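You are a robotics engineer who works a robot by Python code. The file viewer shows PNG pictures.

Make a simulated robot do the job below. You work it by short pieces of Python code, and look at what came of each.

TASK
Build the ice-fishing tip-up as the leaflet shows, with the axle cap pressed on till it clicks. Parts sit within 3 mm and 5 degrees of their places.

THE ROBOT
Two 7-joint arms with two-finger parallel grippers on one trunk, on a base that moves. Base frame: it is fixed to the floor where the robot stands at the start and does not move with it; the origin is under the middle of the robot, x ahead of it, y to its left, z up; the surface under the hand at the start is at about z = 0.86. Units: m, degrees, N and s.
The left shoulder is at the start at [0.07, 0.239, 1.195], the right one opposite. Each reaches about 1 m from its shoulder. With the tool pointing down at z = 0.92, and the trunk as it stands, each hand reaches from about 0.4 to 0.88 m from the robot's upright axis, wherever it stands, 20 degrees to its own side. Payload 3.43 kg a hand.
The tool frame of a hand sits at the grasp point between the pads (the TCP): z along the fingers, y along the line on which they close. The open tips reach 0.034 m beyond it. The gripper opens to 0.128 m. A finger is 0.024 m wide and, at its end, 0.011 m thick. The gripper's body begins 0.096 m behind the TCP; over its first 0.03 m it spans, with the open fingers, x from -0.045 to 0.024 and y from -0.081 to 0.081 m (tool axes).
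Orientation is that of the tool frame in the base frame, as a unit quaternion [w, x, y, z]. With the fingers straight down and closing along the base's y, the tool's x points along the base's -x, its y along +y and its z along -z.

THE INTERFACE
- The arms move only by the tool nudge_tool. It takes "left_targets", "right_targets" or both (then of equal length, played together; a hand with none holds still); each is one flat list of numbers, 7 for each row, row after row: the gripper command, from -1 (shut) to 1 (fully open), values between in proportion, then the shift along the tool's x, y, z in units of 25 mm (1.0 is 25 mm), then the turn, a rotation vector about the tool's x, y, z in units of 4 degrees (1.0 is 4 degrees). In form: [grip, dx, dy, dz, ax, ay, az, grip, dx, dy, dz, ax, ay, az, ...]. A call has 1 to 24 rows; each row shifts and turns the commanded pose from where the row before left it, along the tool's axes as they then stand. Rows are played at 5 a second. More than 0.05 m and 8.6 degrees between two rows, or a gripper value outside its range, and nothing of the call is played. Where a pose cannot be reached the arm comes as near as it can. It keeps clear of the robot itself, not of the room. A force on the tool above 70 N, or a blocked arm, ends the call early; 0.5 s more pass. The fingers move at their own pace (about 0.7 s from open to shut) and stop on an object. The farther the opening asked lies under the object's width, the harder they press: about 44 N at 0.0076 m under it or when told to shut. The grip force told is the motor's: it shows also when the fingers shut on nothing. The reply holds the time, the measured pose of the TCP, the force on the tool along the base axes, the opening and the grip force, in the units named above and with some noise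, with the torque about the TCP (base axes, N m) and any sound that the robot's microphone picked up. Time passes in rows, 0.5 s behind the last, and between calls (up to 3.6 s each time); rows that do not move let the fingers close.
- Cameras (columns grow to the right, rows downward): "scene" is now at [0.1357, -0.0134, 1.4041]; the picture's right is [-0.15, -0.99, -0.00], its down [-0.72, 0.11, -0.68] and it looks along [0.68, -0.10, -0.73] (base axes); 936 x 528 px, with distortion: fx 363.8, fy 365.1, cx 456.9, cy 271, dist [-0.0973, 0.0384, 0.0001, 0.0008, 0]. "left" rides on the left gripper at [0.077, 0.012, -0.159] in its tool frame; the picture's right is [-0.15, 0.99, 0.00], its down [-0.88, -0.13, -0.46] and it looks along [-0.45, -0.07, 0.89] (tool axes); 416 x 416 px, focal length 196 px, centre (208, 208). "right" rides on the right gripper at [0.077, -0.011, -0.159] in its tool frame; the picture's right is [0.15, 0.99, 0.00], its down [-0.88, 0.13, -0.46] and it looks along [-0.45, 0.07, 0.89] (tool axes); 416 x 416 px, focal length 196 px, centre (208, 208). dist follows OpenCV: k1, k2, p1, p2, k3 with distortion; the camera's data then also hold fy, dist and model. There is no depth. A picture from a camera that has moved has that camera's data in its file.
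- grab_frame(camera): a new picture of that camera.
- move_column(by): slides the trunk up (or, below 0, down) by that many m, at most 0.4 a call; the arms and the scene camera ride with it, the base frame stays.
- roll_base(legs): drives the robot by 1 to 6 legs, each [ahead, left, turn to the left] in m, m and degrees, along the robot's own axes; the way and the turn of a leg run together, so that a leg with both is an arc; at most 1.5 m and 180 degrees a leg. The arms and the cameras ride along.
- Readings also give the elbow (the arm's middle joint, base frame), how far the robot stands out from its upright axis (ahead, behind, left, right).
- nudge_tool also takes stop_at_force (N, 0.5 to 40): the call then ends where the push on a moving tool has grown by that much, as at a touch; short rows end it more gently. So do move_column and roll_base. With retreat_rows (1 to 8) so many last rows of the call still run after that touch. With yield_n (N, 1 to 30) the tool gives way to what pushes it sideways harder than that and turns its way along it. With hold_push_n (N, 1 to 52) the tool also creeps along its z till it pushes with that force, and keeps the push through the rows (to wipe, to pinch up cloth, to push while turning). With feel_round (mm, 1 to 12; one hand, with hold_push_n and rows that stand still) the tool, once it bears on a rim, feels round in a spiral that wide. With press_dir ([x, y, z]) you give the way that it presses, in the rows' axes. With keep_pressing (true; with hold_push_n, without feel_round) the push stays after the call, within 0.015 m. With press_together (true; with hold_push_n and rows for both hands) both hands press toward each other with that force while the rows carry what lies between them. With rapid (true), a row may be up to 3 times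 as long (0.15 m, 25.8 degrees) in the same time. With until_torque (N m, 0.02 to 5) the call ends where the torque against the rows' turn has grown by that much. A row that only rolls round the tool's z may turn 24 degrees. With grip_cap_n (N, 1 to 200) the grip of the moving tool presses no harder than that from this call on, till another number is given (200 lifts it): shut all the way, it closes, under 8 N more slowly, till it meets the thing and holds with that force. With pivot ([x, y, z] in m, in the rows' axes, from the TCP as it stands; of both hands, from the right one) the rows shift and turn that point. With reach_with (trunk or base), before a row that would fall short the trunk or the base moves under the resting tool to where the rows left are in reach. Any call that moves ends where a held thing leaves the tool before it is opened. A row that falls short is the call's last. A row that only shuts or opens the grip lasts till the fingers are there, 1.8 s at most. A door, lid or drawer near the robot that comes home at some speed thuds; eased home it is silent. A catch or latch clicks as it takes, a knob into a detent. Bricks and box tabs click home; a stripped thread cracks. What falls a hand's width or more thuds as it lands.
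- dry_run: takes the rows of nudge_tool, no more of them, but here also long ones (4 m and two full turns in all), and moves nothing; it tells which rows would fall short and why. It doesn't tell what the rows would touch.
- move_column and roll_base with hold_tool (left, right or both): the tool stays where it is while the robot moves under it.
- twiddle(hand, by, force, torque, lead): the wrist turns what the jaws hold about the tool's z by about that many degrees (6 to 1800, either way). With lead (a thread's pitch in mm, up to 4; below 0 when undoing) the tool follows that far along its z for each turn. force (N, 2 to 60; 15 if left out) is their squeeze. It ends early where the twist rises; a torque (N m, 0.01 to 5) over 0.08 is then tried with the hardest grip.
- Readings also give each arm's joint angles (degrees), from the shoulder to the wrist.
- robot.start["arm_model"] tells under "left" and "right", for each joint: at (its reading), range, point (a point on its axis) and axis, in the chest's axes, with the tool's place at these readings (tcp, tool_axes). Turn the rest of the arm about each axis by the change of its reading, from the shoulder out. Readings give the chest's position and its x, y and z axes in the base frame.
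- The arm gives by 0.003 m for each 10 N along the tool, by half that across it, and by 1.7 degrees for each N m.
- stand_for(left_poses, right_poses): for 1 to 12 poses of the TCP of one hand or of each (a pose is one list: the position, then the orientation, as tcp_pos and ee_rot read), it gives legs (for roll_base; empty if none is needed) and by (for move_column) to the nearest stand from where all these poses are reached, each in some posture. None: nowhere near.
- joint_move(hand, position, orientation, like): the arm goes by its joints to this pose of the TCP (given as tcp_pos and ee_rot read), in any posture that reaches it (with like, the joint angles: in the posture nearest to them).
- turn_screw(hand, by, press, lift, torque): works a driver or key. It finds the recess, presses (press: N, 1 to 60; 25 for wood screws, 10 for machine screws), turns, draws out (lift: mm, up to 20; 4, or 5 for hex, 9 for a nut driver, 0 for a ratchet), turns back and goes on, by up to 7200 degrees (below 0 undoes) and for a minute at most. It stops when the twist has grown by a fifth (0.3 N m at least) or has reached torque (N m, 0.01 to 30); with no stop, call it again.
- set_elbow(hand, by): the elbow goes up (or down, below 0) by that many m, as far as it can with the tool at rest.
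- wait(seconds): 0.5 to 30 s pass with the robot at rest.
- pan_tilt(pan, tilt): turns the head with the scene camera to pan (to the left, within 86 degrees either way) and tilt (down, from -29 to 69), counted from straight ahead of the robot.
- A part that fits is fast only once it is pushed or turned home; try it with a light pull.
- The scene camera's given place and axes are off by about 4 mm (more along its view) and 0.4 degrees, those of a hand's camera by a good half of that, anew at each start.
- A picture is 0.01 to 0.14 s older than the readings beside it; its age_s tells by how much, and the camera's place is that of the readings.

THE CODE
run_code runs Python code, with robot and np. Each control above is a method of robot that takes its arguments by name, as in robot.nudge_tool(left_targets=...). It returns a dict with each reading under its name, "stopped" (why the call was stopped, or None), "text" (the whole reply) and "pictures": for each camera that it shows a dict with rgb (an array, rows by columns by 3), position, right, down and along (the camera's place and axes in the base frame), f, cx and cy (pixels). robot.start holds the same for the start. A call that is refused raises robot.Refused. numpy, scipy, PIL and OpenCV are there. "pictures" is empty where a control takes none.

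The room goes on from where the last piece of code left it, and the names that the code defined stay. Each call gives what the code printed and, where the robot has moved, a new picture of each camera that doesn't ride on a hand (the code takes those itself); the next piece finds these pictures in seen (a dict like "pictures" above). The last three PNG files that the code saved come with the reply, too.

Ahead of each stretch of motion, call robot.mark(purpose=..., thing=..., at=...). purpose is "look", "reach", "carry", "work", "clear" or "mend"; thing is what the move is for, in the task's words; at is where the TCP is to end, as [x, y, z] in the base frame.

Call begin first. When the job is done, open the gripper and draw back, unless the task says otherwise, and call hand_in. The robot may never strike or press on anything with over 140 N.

Request:
begin()

```text
The code runs in /workdir/runs/start0.
t: 0.0
left_tcp_pos: [0.6673, 0.174, 1.2074]
left_ee_rot: [-0.001, -0.001, 1.0, 0.0]
left_ft_force: [0.7, 0.5, -0.6]
left_torque: [-0.01, -0.01, 0.0]
left_width: 0.128
left_grip_force: 0.1
left_joint angles: [103.7, 25.9, -72.7, 75.9, 97.0, -115.3, 53.5]
left_elbow: [0.4547, 0.3981, 1.2983]
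right_tcp_pos: [0.4765, -0.3681, 1.1568]
right_ee_rot: [-0.001, 0.0, 1.0, 0.0]
right_ft_force: [-0.8, 0.1, 0.2]
right_torque: [0.02, 0.0, 0.03]
right_width: 0.1278
right_grip_force: 0.1
right_joint angles: [99.0, 62.7, -67.2, 116.1, 108.4, -115.2, 58.3]
right_elbow: [0.289, -0.608, 1.2409]
trunk travel left (down, up): [-0.675, 0.265]
robot x, y, heading: [0.0013, 0.0007, 0.1]
stands out: [0.724, 0.299, 0.481, 0.688]
chest position: [0.0042, -0.0013, 1.1951]
chest axes: [[1.0, 0.0, -0.0041], [0.0, 1.0, 0.0009], [0.0041, -0.0009, 1.0]]
head pan, tilt: [-8.6, 46.7]
at 0 s; pictures: scene
```

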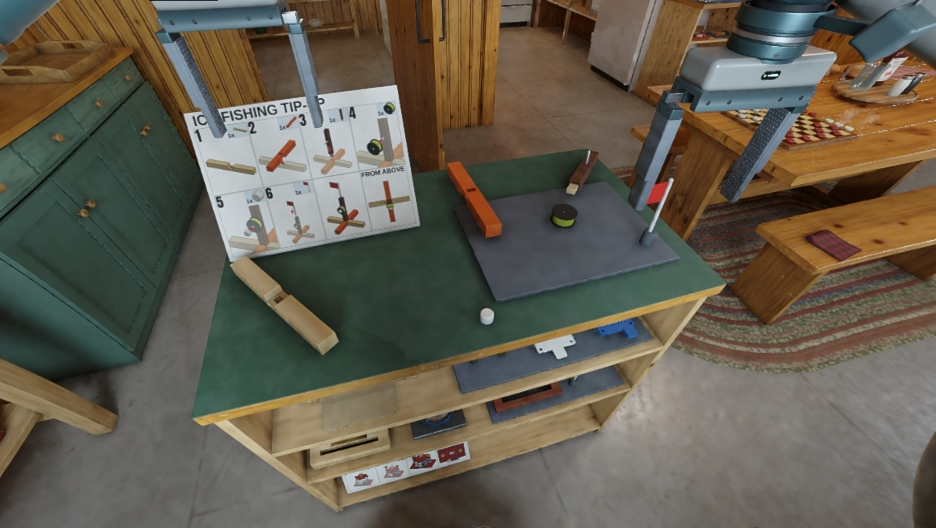

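```python
from PIL import Image
import cv2, os
print(os.getcwd())
print(robot.start.keys())
P={}
for c in ['scene','left','right']:
    r=robot.grab_frame(camera=c)
    p=r['pictures'][c]; P[c]=p
    print(c,{k:v for k,v in p.items() if k!='rgb'})
im=Image.fromarray(P['scene']['rgb'])
im.crop((170,70,440,280)).resize((1350,1050),Image.LANCZOS).save('a.png')
Image.fromarray(P['left']['rgb']).resize((1040,1040),Image.LANCZOS).save('b.png')
Image.fromarray(P['right']['rgb']).resize((1040,1040),Image.LANCZOS).save('c.png')
print(robot.start['arm_model'])
```

```text
/workdir/runs/start0
dict_keys(['stopped', 'text', 't', 'left_tcp_pos', 'left_ee_rot', 'left_ft_force', 'left_torque', 'left_width', 'left_grip_force', 'left_joint angles', 'left_elbow', 'right_tcp_pos', 'right_ee_rot', 'right_ft_force', 'right_torque', 'right_width', 'right_grip_force', 'right_joint angles', 'right_elbow', 'trunk travel left (down, up)', 'robot x, y, heading', 'stands out', 'chest position', 'chest axes', 'head pan, tilt', 'pictures', 'arm_model'])
scene {'position': array([ 0.1357, -0.0134,  1.4041]), 'right': array([-1.494e-01, -9.888e-01, -3.000e-04]), 'down': array([-0.7221,  0.1093, -0.6831]), 'along': array([ 0.6755, -0.1018, -0.7303]), 'f': 363.8, 'cx': 456.9, 'cy': 271.0, 'fy': 365.1, 'dist': array([-0.0973,  0.0384,  0.0001,  0.0008,  0.    ]), 'model': 'radial', 'age_s': 0.043}
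left {'position': array([0.5919, 0.185 , 1.3671]), 'right': array([1.454e-01, 9.894e-01, 3.000e-04]), 'down': array([ 0.8809, -0.1297,  0.4552]), 'along': array([ 0.4504, -0.0659, -0.8904]), 'f': 196.1, 'cx': 208.0, 'cy': 208.0, 'age_s': 0.031}
right {'position': array([ 0.4019, -0.38  ,  1.3163]), 'right': array([-0.147 ,  0.9891,  0.0014]), 'down': array([0.8808, 0.1302, 0.4553]), 'along': array([ 0.4502,  0.0682, -0.8903]), 'f': 196.1, 'cx': 208.0, 'cy': 208.0, 'age_s': 0.025}
{'left': {'at': [103.68, 25.91, -72.66, 75.91, 96.96, -115.27, 53.51], 'range': [[-66.0, 170.0], [-23.0, 147.0], [-147.0, 147.0], [2.0, 144.0], [-164.0, 164.0], [-115.0, 115.0], [-172.0, 172.0]], 'point': [[0.0651, 0.1644, 0.0005], [0.0651, 0.2405, 0.0004], [0.1773, 0.2967, 0.0282], [0.45, 0.3998, 0.1057], [0.5326, 0.3422, 0.1559], [0.6552, 0.176, 0.2546], [0.6556, 0.176, 0.1996]], 'axis': [[0.0, -1.0, 0.0009], [-0.2406, 0.0009, 0.9706], [-0.8731, -0.4371, -0.216], [0.356, -0.2689, -0.8949], [-0.5356, 0.7261, -0.4313], [-0.8032, -0.5956, -0.0052], [-0.007, 0.0008, 1.0]], 'slides': [False, False, False, False, False, False, False], 'tcp': [0.6569, 0.1759, 0.0186], 'tool_axes': [[-1.0, -0.0012, -0.007], [-0.0012, 1.0, -0.0008], [0.007, -0.0008, -1.0]]}, 'right': {'at': [99.01, 62.71, -67.24, 116.06, 108.45, -115.19, 58.34], 'range': [[-66.0, 170.0], [-23.0, 147.0], [-147.0, 147.0], [2.0, 144.0], [-164.0, 164.0], [-115.0, 115.0], [-172.0, 172.0]], 'point': [[0.0651, -0.1622, 0.0008], [0.0651, -0.2383, 0.0009], [0.1232, -0.3525, 0.0104], [0.2833, -0.6052, 0.0495], [0.3581, -0.5422, 0.1052], [0.4661, -0.3658, 0.2032], [0.4665, -0.3658, 0.1482]], 'axis': [[0.0, -1.0, 0.0009], [0.1607, -0.0009, -0.987], [0.4526, -0.8886, 0.0745], [-0.4876, -0.1766, 0.855], [0.4719, 0.7706, 0.4283], [0.8511, -0.5249, 0.0068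], [0.0073, -0.0011, -1.0]], 'slides': [False, False, False, False, False, False, False], 'tcp': [0.4678, -0.366, -0.0328], 'tool_axes': [[-1.0, 0.0001, -0.0073], [0.0001, 1.0, -0.0011], [0.0073, -0.0011, -1.0]]}}
at 0 s; pictures: a.png, b.png, c.png
```

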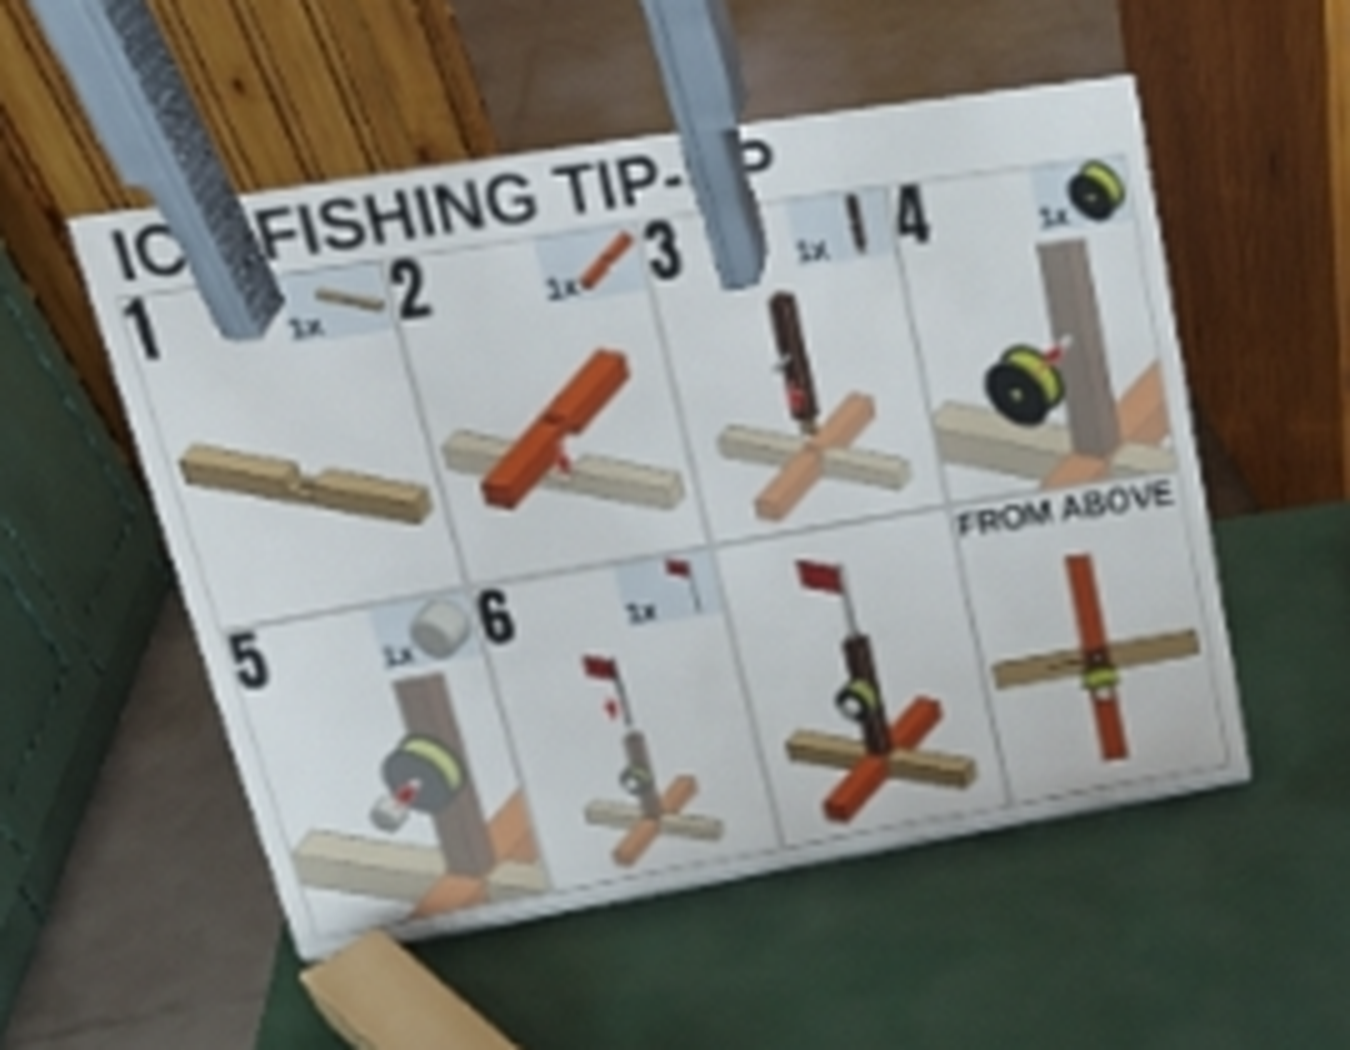

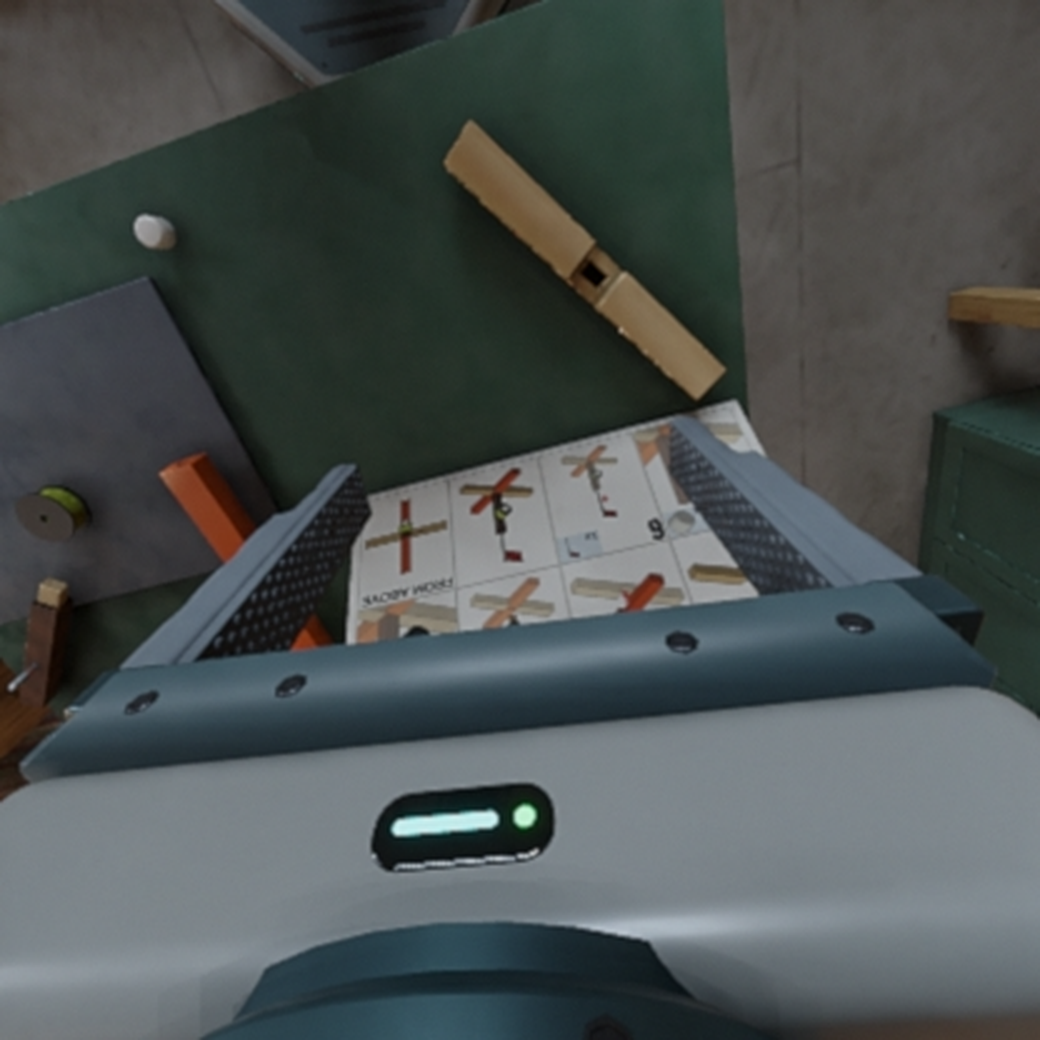

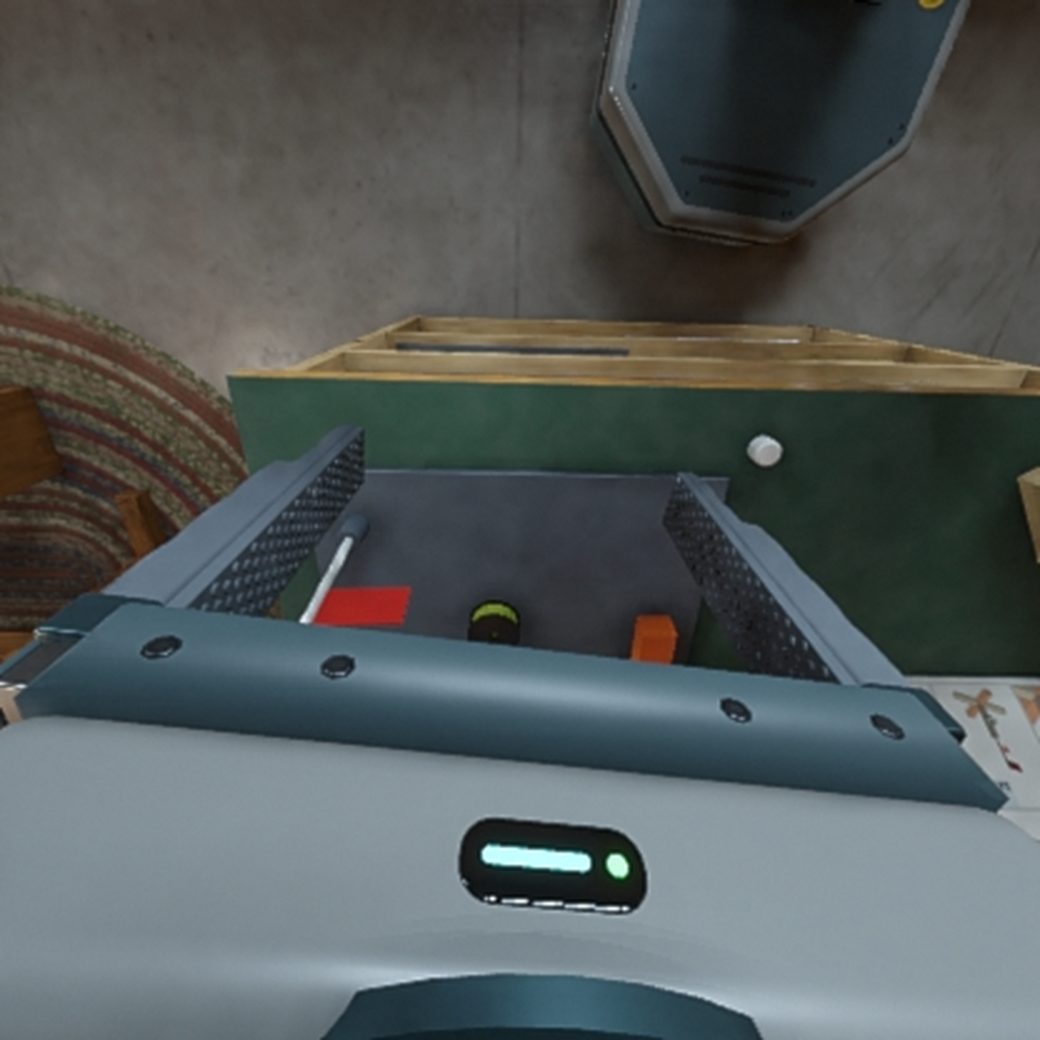

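```python
from scipy.spatial.transform import Rotation as Rot
def grab(c,n=6):
    ps=[robot.grab_frame(camera=c)['pictures'][c] for i in range(n)]
    p=dict(ps[-1]); p['rgb']=np.mean([q['rgb'].astype(float) for q in ps],0)
    for k in ['position','right','down','along']:
        p[k]=np.mean([q[k] for q in ps],0)
    return p
def crop(p,box,s,name=None,gain=1.0,grid=0,gamma=1.0):
    a=np.clip(p['rgb']*gain,0,255)
    a=255*(a/255)**gamma
    x0,y0,x1,y1=box
    a=a[y0:y1,x0:x1].astype(np.float32)
    a=cv2.resize(a,None,fx=s,fy=s,interpolation=cv2.INTER_CUBIC)
    a=np.clip(a,0,255).astype(np.uint8).copy()
    if grid:
        for x in range((x0//grid+1)*grid,x1,grid):
            X=int((x-x0+.5)*s); cv2.line(a,(X,0),(X,8),(255,255,0),1); cv2.putText(a,str(x),(X-12,20),0,0.4,(255,255,0),1)
        for y in range((y0//grid+1)*grid,y1,grid):
            Y=int((y-y0+.5)*s); cv2.line(a,(0,Y),(8,Y),(255,255,0),1); cv2.putText(a,str(y),(10,Y+4),0,0.4,(255,255,0),1)
    if name: Image.fromarray(a).save(name)
    return a
S0=grab('scene',10); L0=grab('left',10); R0=grab('right',10)
crop(S0,(430,130,700,340),5,'a.png',grid=10,gamma=.8)
crop(S0,(215,240,355,370),8,'b.png',grid=10,gamma=.8)
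crop(L0,(0,150,140,300),8,'c.png',grid=10,gamma=.7)
```

```text
at 0 s; pictures: a.png, b.png, c.png
```

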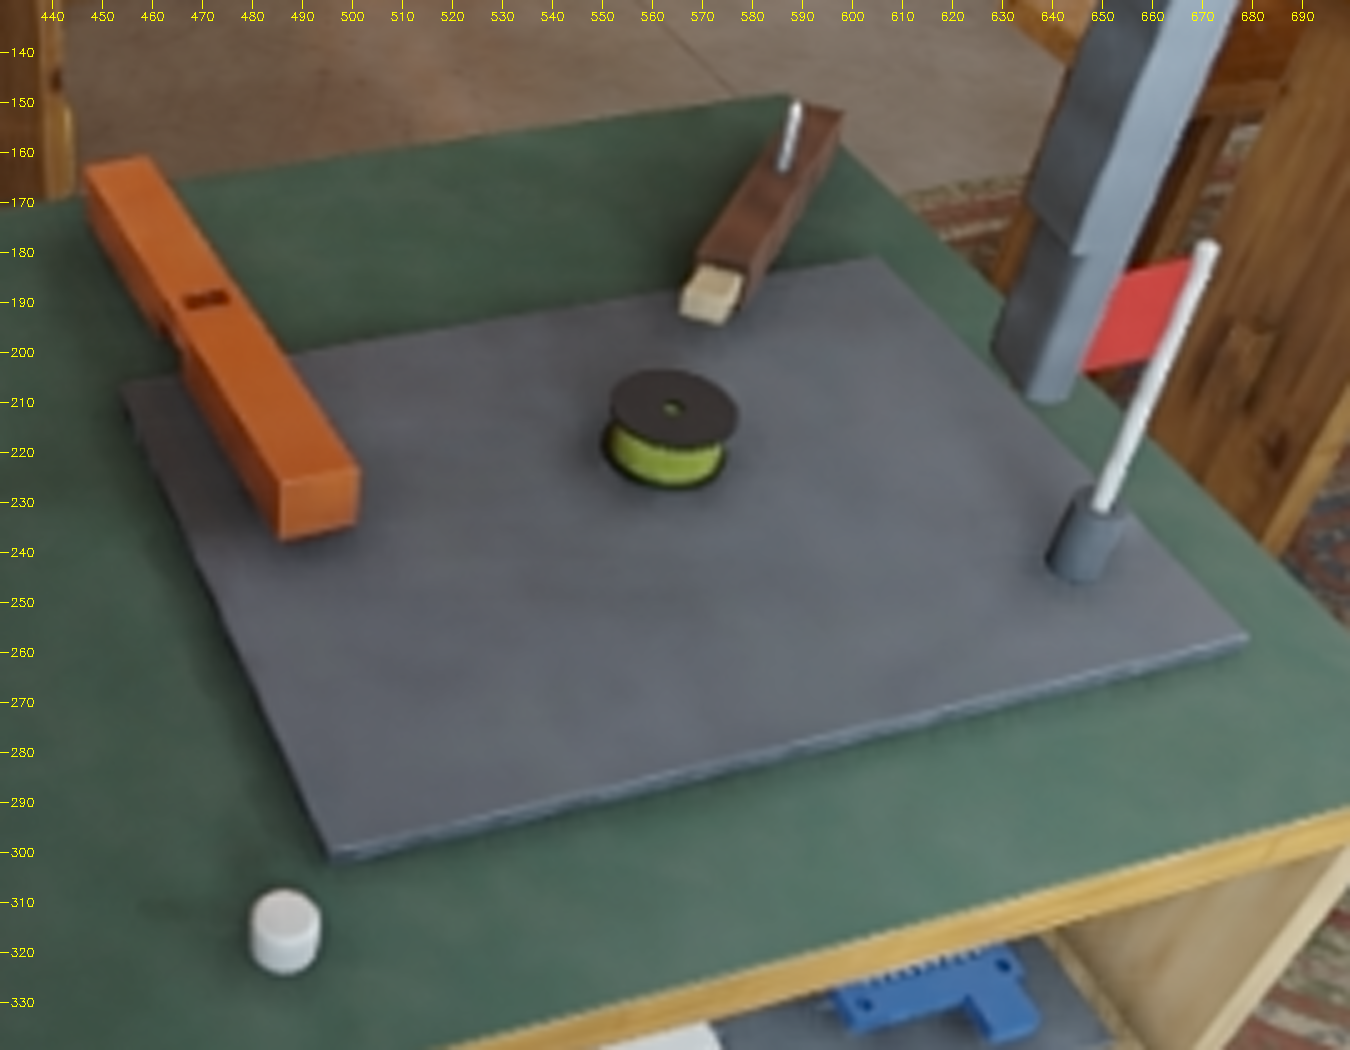

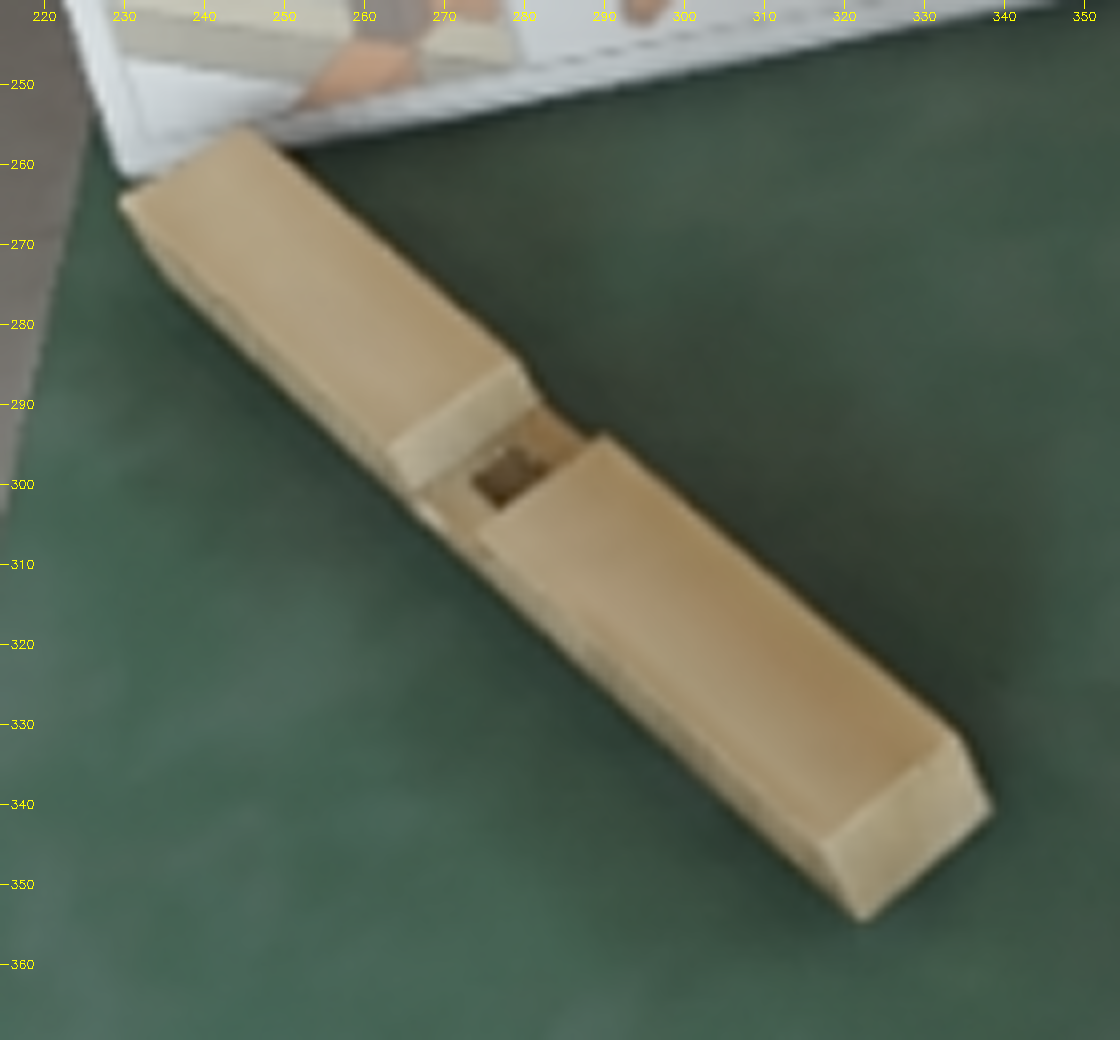

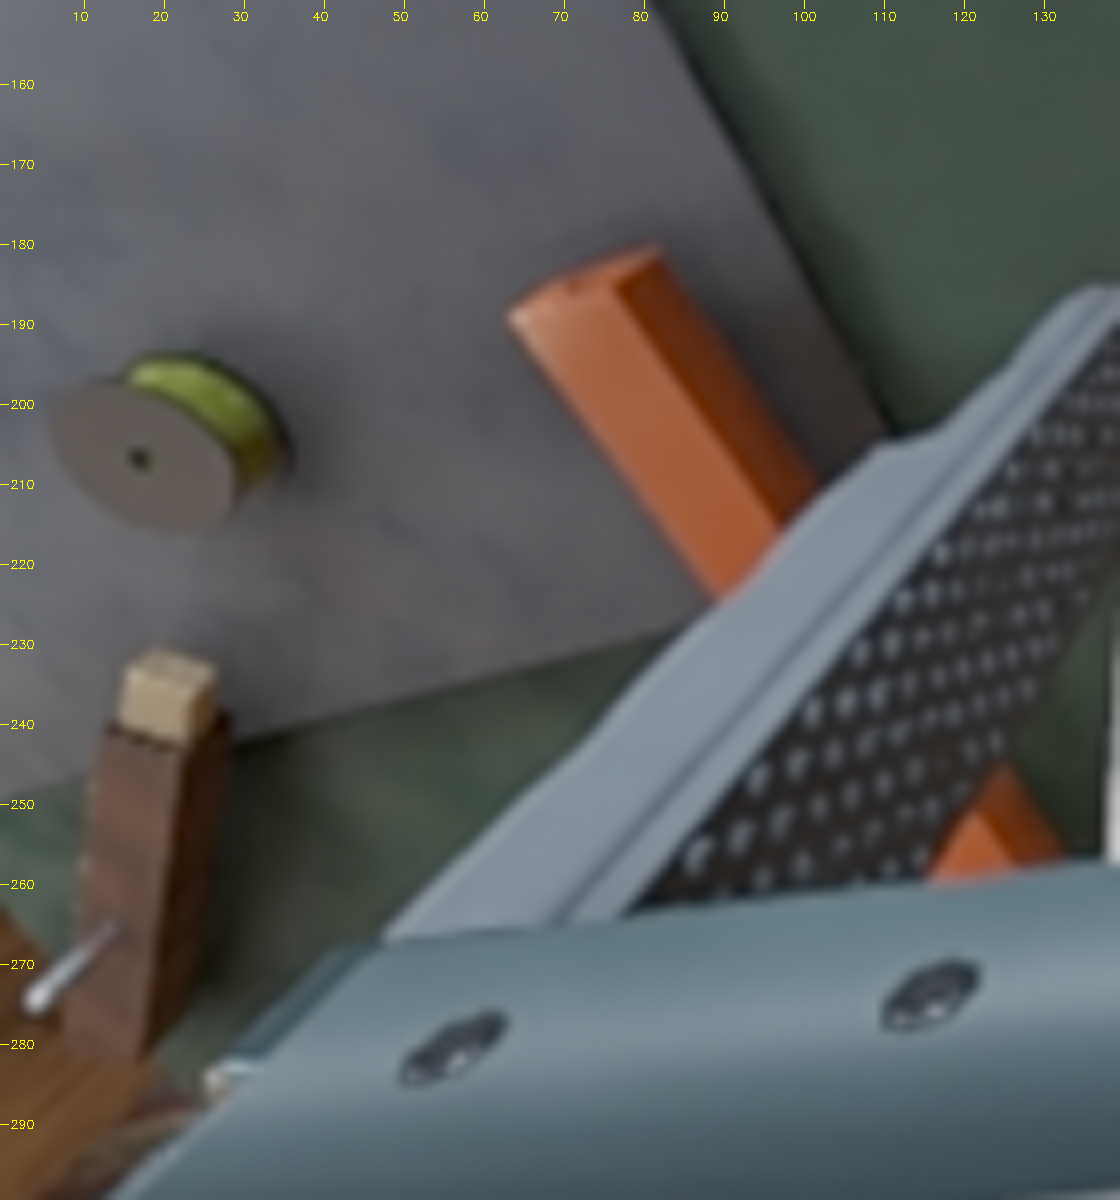

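```python
def K(p):
    return np.array([[p['f'],0,p['cx']],[0,p.get('fy',p['f']),p['cy']],[0,0,1.]])
def Rm(p):
    M=np.array([p['right'],p['down'],p['along']]).T
    U,_,V=np.linalg.svd(M); return U@V
def ray(p,u,v):
    if 'dist' in p:
        xy=cv2.undistortPointsIter(np.array([[[u,v]]],float),K(p),np.array(p['dist'],float),None,None,(3,50,1e-9))[0,0]
    else: xy=((u-p['cx'])/p['f'],(v-p['cy'])/p['f'])
    d=Rm(p)@np.array([xy[0],xy[1],1.]); return d/np.linalg.norm(d)
def onz(p,u,v,z):
    d=ray(p,u,v); o=p['position']; return o+d*(z-o[2])/d[2]
def proj(p,X):
    X=np.atleast_2d(X).astype(float); c=(X-p['position'])@Rm(p)
    uv,_=cv2.projectPoints(c,np.zeros(3),np.zeros(3),K(p),np.array(p.get('dist',np.zeros(5)),float))
    return uv[:,0]
def tri(obs):
    A=np.zeros((3,3));b=np.zeros(3)
    for p,u,v in obs:
        d=ray(p,u,v);M=np.eye(3)-np.outer(d,d);A+=M;b+=M@p['position']
    X=np.linalg.solve(A,b)
    return X,[np.round(proj(p,X)[0]-[u,v],1) for p,u,v in obs]
np.set_printoptions(precision=4,suppress=True,linewidth=160)
src=np.float32([[183.5,113],[396.5,84.5],[419.5,225.5],[230,261.5]])
W,H=1500,1050
M=cv2.getPerspectiveTransform(src,np.float32([[0,0],[W,0],[W,H],[0,H]]))
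a=cv2.warpPerspective(S0['rgb'].astype(np.float32),M,(W,H),flags=cv2.INTER_LANCZOS4)
b=cv2.GaussianBlur(a,(0,0),6); a=a+1.0*(a-b)
Image.fromarray(np.clip(a,0,255).astype(np.uint8)).save('a.png')
crop(L0,(130,30,310,260),5,'b.png',grid=10,gamma=.7)
crop(R0,(110,160,330,280),6,'c.png',grid=10,gamma=.7)
```

```text
at 0 s; pictures: a.png, b.png, c.png
```

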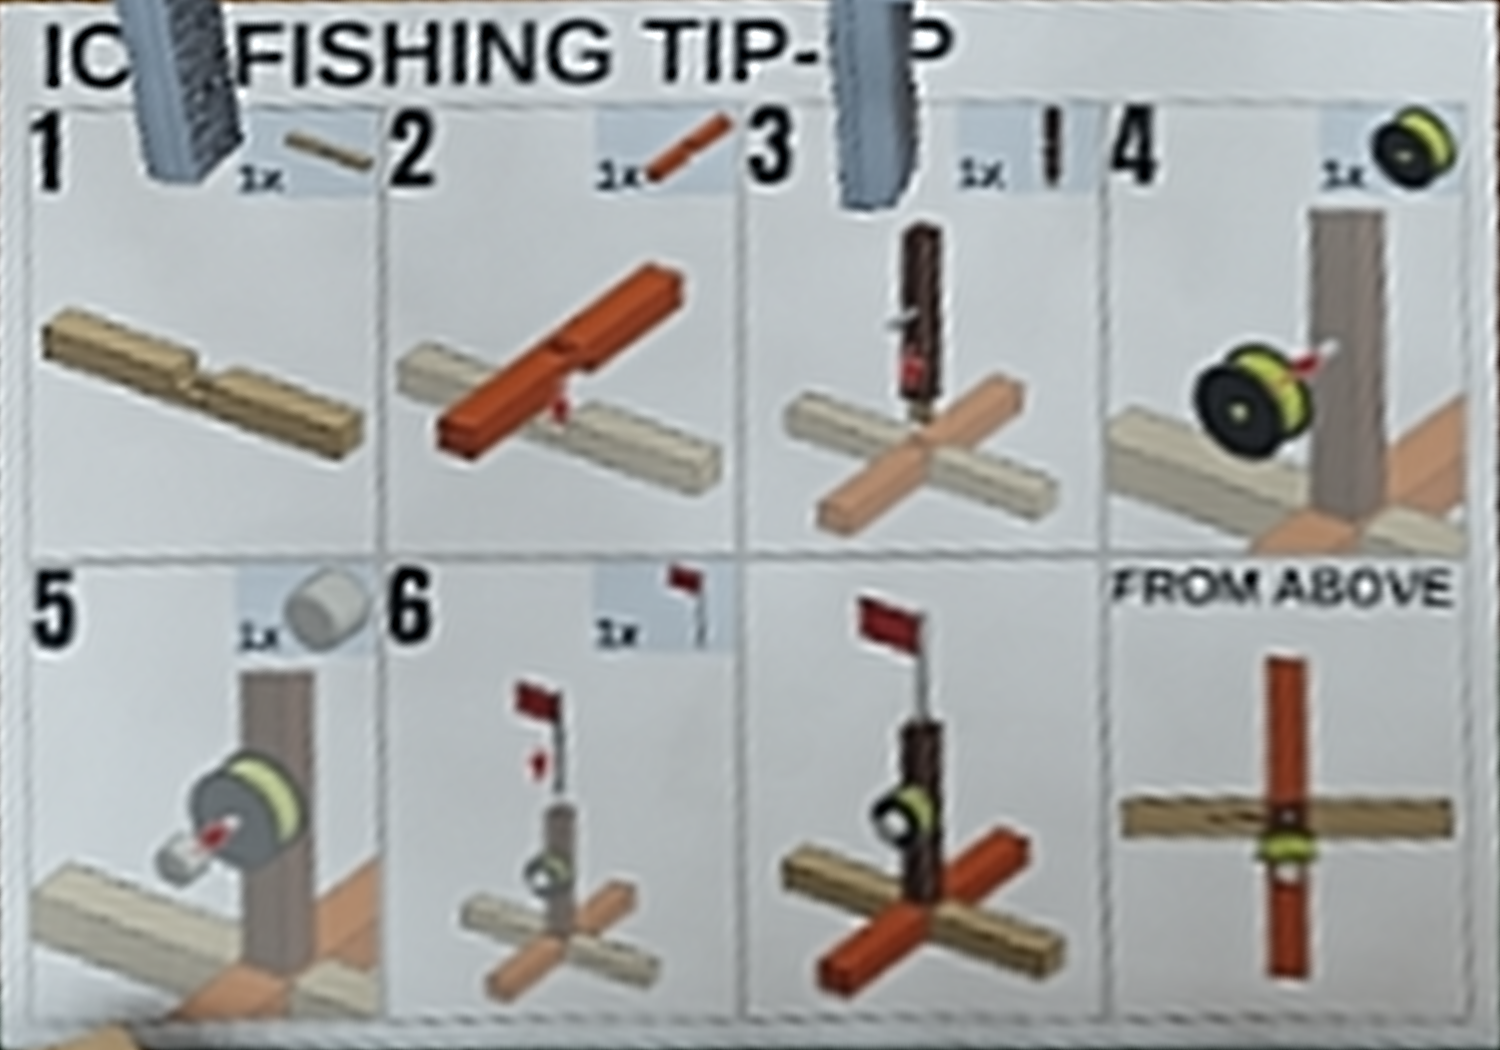

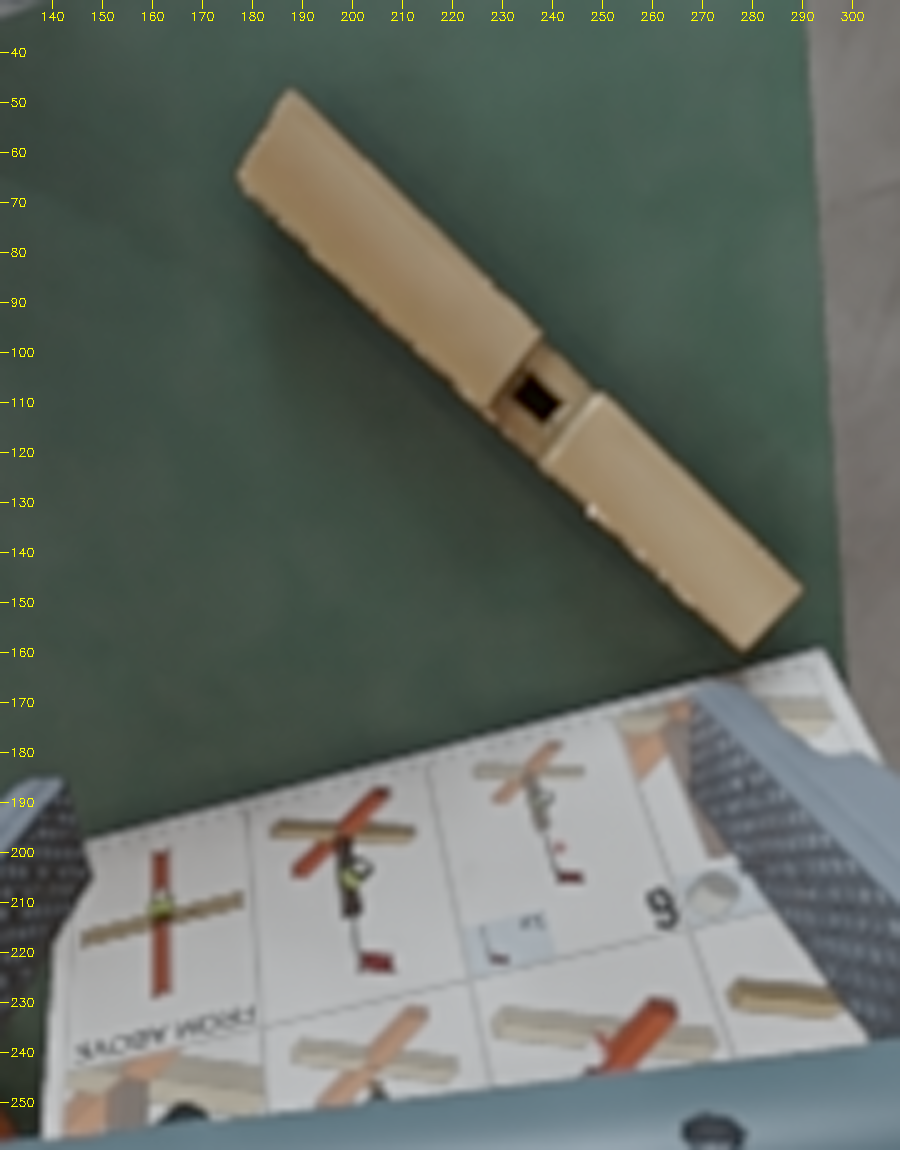

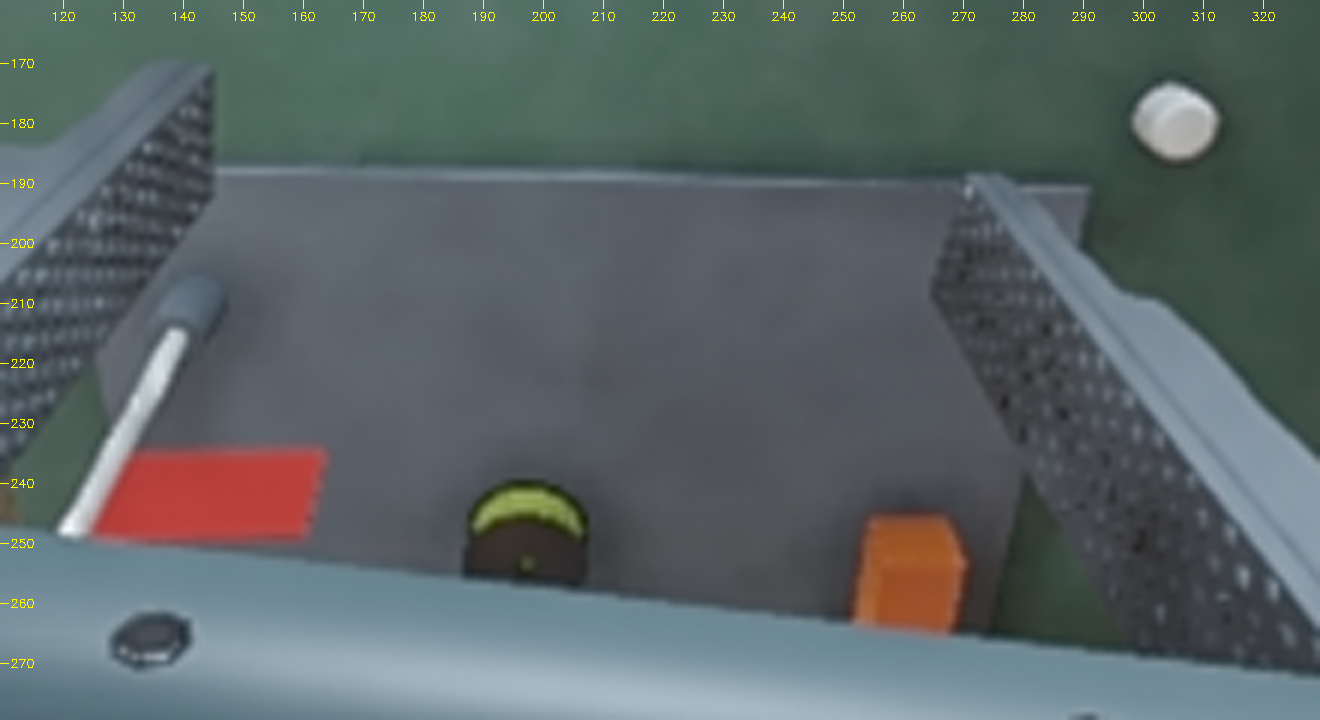

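```python
def px(box,s,X,Y): return (box[0]+X/s-.5, box[1]+Y/s-.5)
sa=lambda X,Y:(S0,*px((430,130),5,X,Y))
sb=lambda X,Y:(S0,*px((215,240),8,X,Y))
lc=lambda X,Y:(L0,*px((0,150),8,X,Y))
lb=lambda X,Y:(L0,*px((130,30),5,X,Y))
rc=lambda X,Y:(R0,*px((110,160),6,X,Y))
T={
'w near-left top':[sb(820,845),lb(291,87)],
'w near-right top':[sb(957,735),lb(237,175)],
'w far-left top':[sb(119,202),lb(804,590)],
'w far-right top':[sb(245,124),lb(745,653)],
'notch nl':[sb(478,533),lb(543,335)],
'notch nr':[sb(605,432),lb(484,410)],
'notch fl':[sb(388,447),lb(605,393)],
'notch fr':[sb(518,358),lb(545,464)],
'spool top':[sa(673,408),lc(140,459),rc(527,563)],
'or near left top':[sa(280,481),lc(614,288),rc(965,563)],
'or near right top':[sa(360,466),lc(506,317),rc(862,562)],
'or near left bot':[sa(280,541),lc(657,245),rc(948,516)],
'mat near left':[sa(330,853),(L0,59.2,110.5),rc(1090,187)],
'cap top':[sa(286,912),(L0,58.8,91.5),rc(1183,125)],
'axle tip':[sa(796,105),lc(36,998)],
'axle base':[sa(783,168),lc(115,930)],
'flag rod at holder':[sa(1103,508),rc(178,334)],
'flag corner low':[sa(1083,372),rc(326,450)],
}
for k,o in T.items(): print(k,*tri(o))
```

```text
w near-left top [0.4817 0.165  0.8904] [array([ 2.1, -0.9]), array([ 1.5, -1.3])]
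w near-right top [0.5057 0.1385 0.8901] [array([ 2., -1.]), array([ 1.5, -1.2])]
w far-left top [0.7025 0.3703 0.8862] [array([ 2. , -0.4]), array([ 1.6, -0.8])]
w far-right top [0.7287 0.3439 0.8853] [array([ 2.3, -0.5]), array([ 1.8, -0.9])]
notch nl [0.5788 0.2548 0.8864] [array([ 1.8, -0.6]), array([ 1.4, -0.9])]
notch nr [0.6032 0.2276 0.8894] [array([ 2.3, -0.9]), array([ 1.7, -1.2])]
notch fl [0.6047 0.2793 0.8902] [array([ 1.9, -0.5]), array([ 1.4, -0.9])]
notch fr [0.6287 0.2521 0.8906] [array([ 2.2, -0.8]), array([ 1.7, -1.1])]
spool top [ 0.7527 -0.3553  0.8978] [array([ 0.7, -0.4]), array([0.4, 0.4]), array([ 0.5, -0.5])]
or near left top [ 0.7163 -0.1639  0.9072] [array([ 0.7, -0.2]), array([0.4, 0.6]), array([ 0.6, -0.6])]
or near right top [ 0.7243 -0.2047  0.9032] [array([2.4, 0.1]), array([1.1, 1.6]), array([ 1.7, -0.8])]
or near left bot [ 0.712  -0.1648  0.8782] [array([ 0.8, -0.7]), array([0.5, 0.6]), array([ 0.5, -0.9])]
mat near left [ 0.5492 -0.1502  0.8676] [array([ 0.5, -0.9]), array([0.7, 0.4]), array([ 0.3, -0.9])]
cap top [ 0.5162 -0.1267  0.8773] [array([ 1. , -0.3]), array([0.9, 0.8]), array([ 0.8, -0.6])]
axle tip [ 0.9426 -0.4844  0.9356] [array([-0.3,  0.5]), array([-0.5,  0.4])]
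axle base [ 0.9429 -0.4871  0.8986] [array([-0.1,  0.3]), array([-0.2,  0.2])]
flag rod at holder [ 0.65   -0.5088  0.9076] [array([-0.5, -0.5]), array([-0.3, -0.6])]
flag corner low [ 0.6122 -0.431   1.0185] [array([-1.7, -2.4]), array([-0.8, -2.8])]
at 0 s; pictures: none, as the robot has not moved
```

```python
for n,(u,v) in dict(FL=(192.5,417.5),FR=(726,283),BR=(587,148.5),Bmid=(440,169.5),Lmid=(226,258),leafL=(230,261.5),leafR=(419.5,225.5)).items():
    print(n,onz(S0,u,v,0.86))
for n,(X,Y) in dict(matNL=(330,853),matNR=(1249,636),matFR=(877,257),matFL=(122,386)).items():
    print(n,onz(*sa(X,Y),0.867))
for n,(X,Y) in dict(oNL=(280,481),oNR=(360,466),oFL=(84,167),oFR=(148,156),hole=(207,298)).items():
    print(n,onz(*sa(X,Y),0.900))
for n,(X,Y) in dict(pNL=(697,259),pNR=(750,264),pFR=(844,111),ax=(783,168)).items():
    print(n,onz(*sa(X,Y),0.897))
def ortho(p,z,box=(0.0,1.2,-0.8,0.6),s=1000,name=None):
    xs=np.arange(box[1],box[0],-1/s); ys=np.arange(box[3],box[2],-1/s)
    Xg,Yg=np.meshgrid(xs,ys,indexing='ij')
    c=(np.stack([Xg,Yg,np.full_like(Xg,z)],-1)-p['position'])@Rm(p)
    x=c[...,0]/c[...,2];y=c[...,1]/c[...,2]
    if 'dist' in p:
        k1,k2,p1,p2,k3=p['dist'];r2=x*x+y*y;f=1+k1*r2+k2*r2*r2
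        x,y=x*f+2*p1*x*y+p2*(r2+2*x*x),y*f+p1*(r2+2*y*y)+2*p2*x*y
    u=x*p['f']+p['cx'];v=y*p.get('fy',p['f'])+p['cy']; u[c[...,2]<0]=-9
    a=cv2.remap(p['rgb'].astype(np.float32),u.astype(np.float32),v.astype(np.float32),cv2.INTER_CUBIC)
    a=np.clip(255*(np.clip(a,0,255)/255)**.8,0,255).astype(np.uint8).copy()
    st=0.1 if box[1]-box[0]>0.4 else 0.02
    for x in np.arange(np.ceil(box[0]/st)*st,box[1],st):
        Y=int((box[1]-x)*s); cv2.line(a,(0,Y),(10,Y),(255,255,0),1); cv2.putText(a,'%.2f'%x,(12,Y+4),0,0.4,(255,255,0),1)
    for y in np.arange(np.ceil(box[2]/st)*st,box[3],st):
        X=int((box[3]-y)*s); cv2.line(a,(X,0),(X,10),(255,255,0),1); cv2.putText(a,'%.2f'%y,(X-15,22),0,0.4,(255,255,0),1)
    if name: Image.fromarray(a).save(name)
    return a
ortho(S0,0.86,name='a.png');ortho(R0,0.25,box=(-0.3,0.8,-0.8,0.6),name='b.png');
print(onz(R0,298,97,0.25),onz(R0,298,97,0.1))
```

```text
FL [0.3941 0.3624 0.86  ]
FR [ 0.522  -0.6355  0.86  ]
BR [ 1.0881 -0.5622  0.86  ]
Bmid [ 1.029  -0.1003  0.86  ]
Lmid [0.7537 0.4078 0.86  ]
leafL [0.7409 0.3954 0.86  ]
leafR [ 0.7947 -0.0248  0.86  ]
matNL [ 0.5476 -0.149   0.867 ]
matNR [ 0.6022 -0.5714  0.867 ]
matFR [ 0.9008 -0.5325  0.867 ]
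matFL [ 0.8443 -0.1129  0.867 ]
oNL [ 0.7242 -0.1644  0.9   ]
oNR [ 0.729  -0.2009  0.9   ]
oFL [ 0.9935 -0.1143  0.9   ]
oFR [ 0.9995 -0.1496  0.9   ]
hole [ 0.8639 -0.1574  0.9   ]
pNL [ 0.8679 -0.4096  0.897 ]
pNR [ 0.8601 -0.4351  0.897 ]
pFR [ 1.0021 -0.5503  0.897 ]
ax [ 0.9468 -0.4896  0.897 ]
[0.2943 0.0367 0.25  ] [0.2791 0.0954 0.1   ]
at 0 s; pictures: a.png, b.png
```

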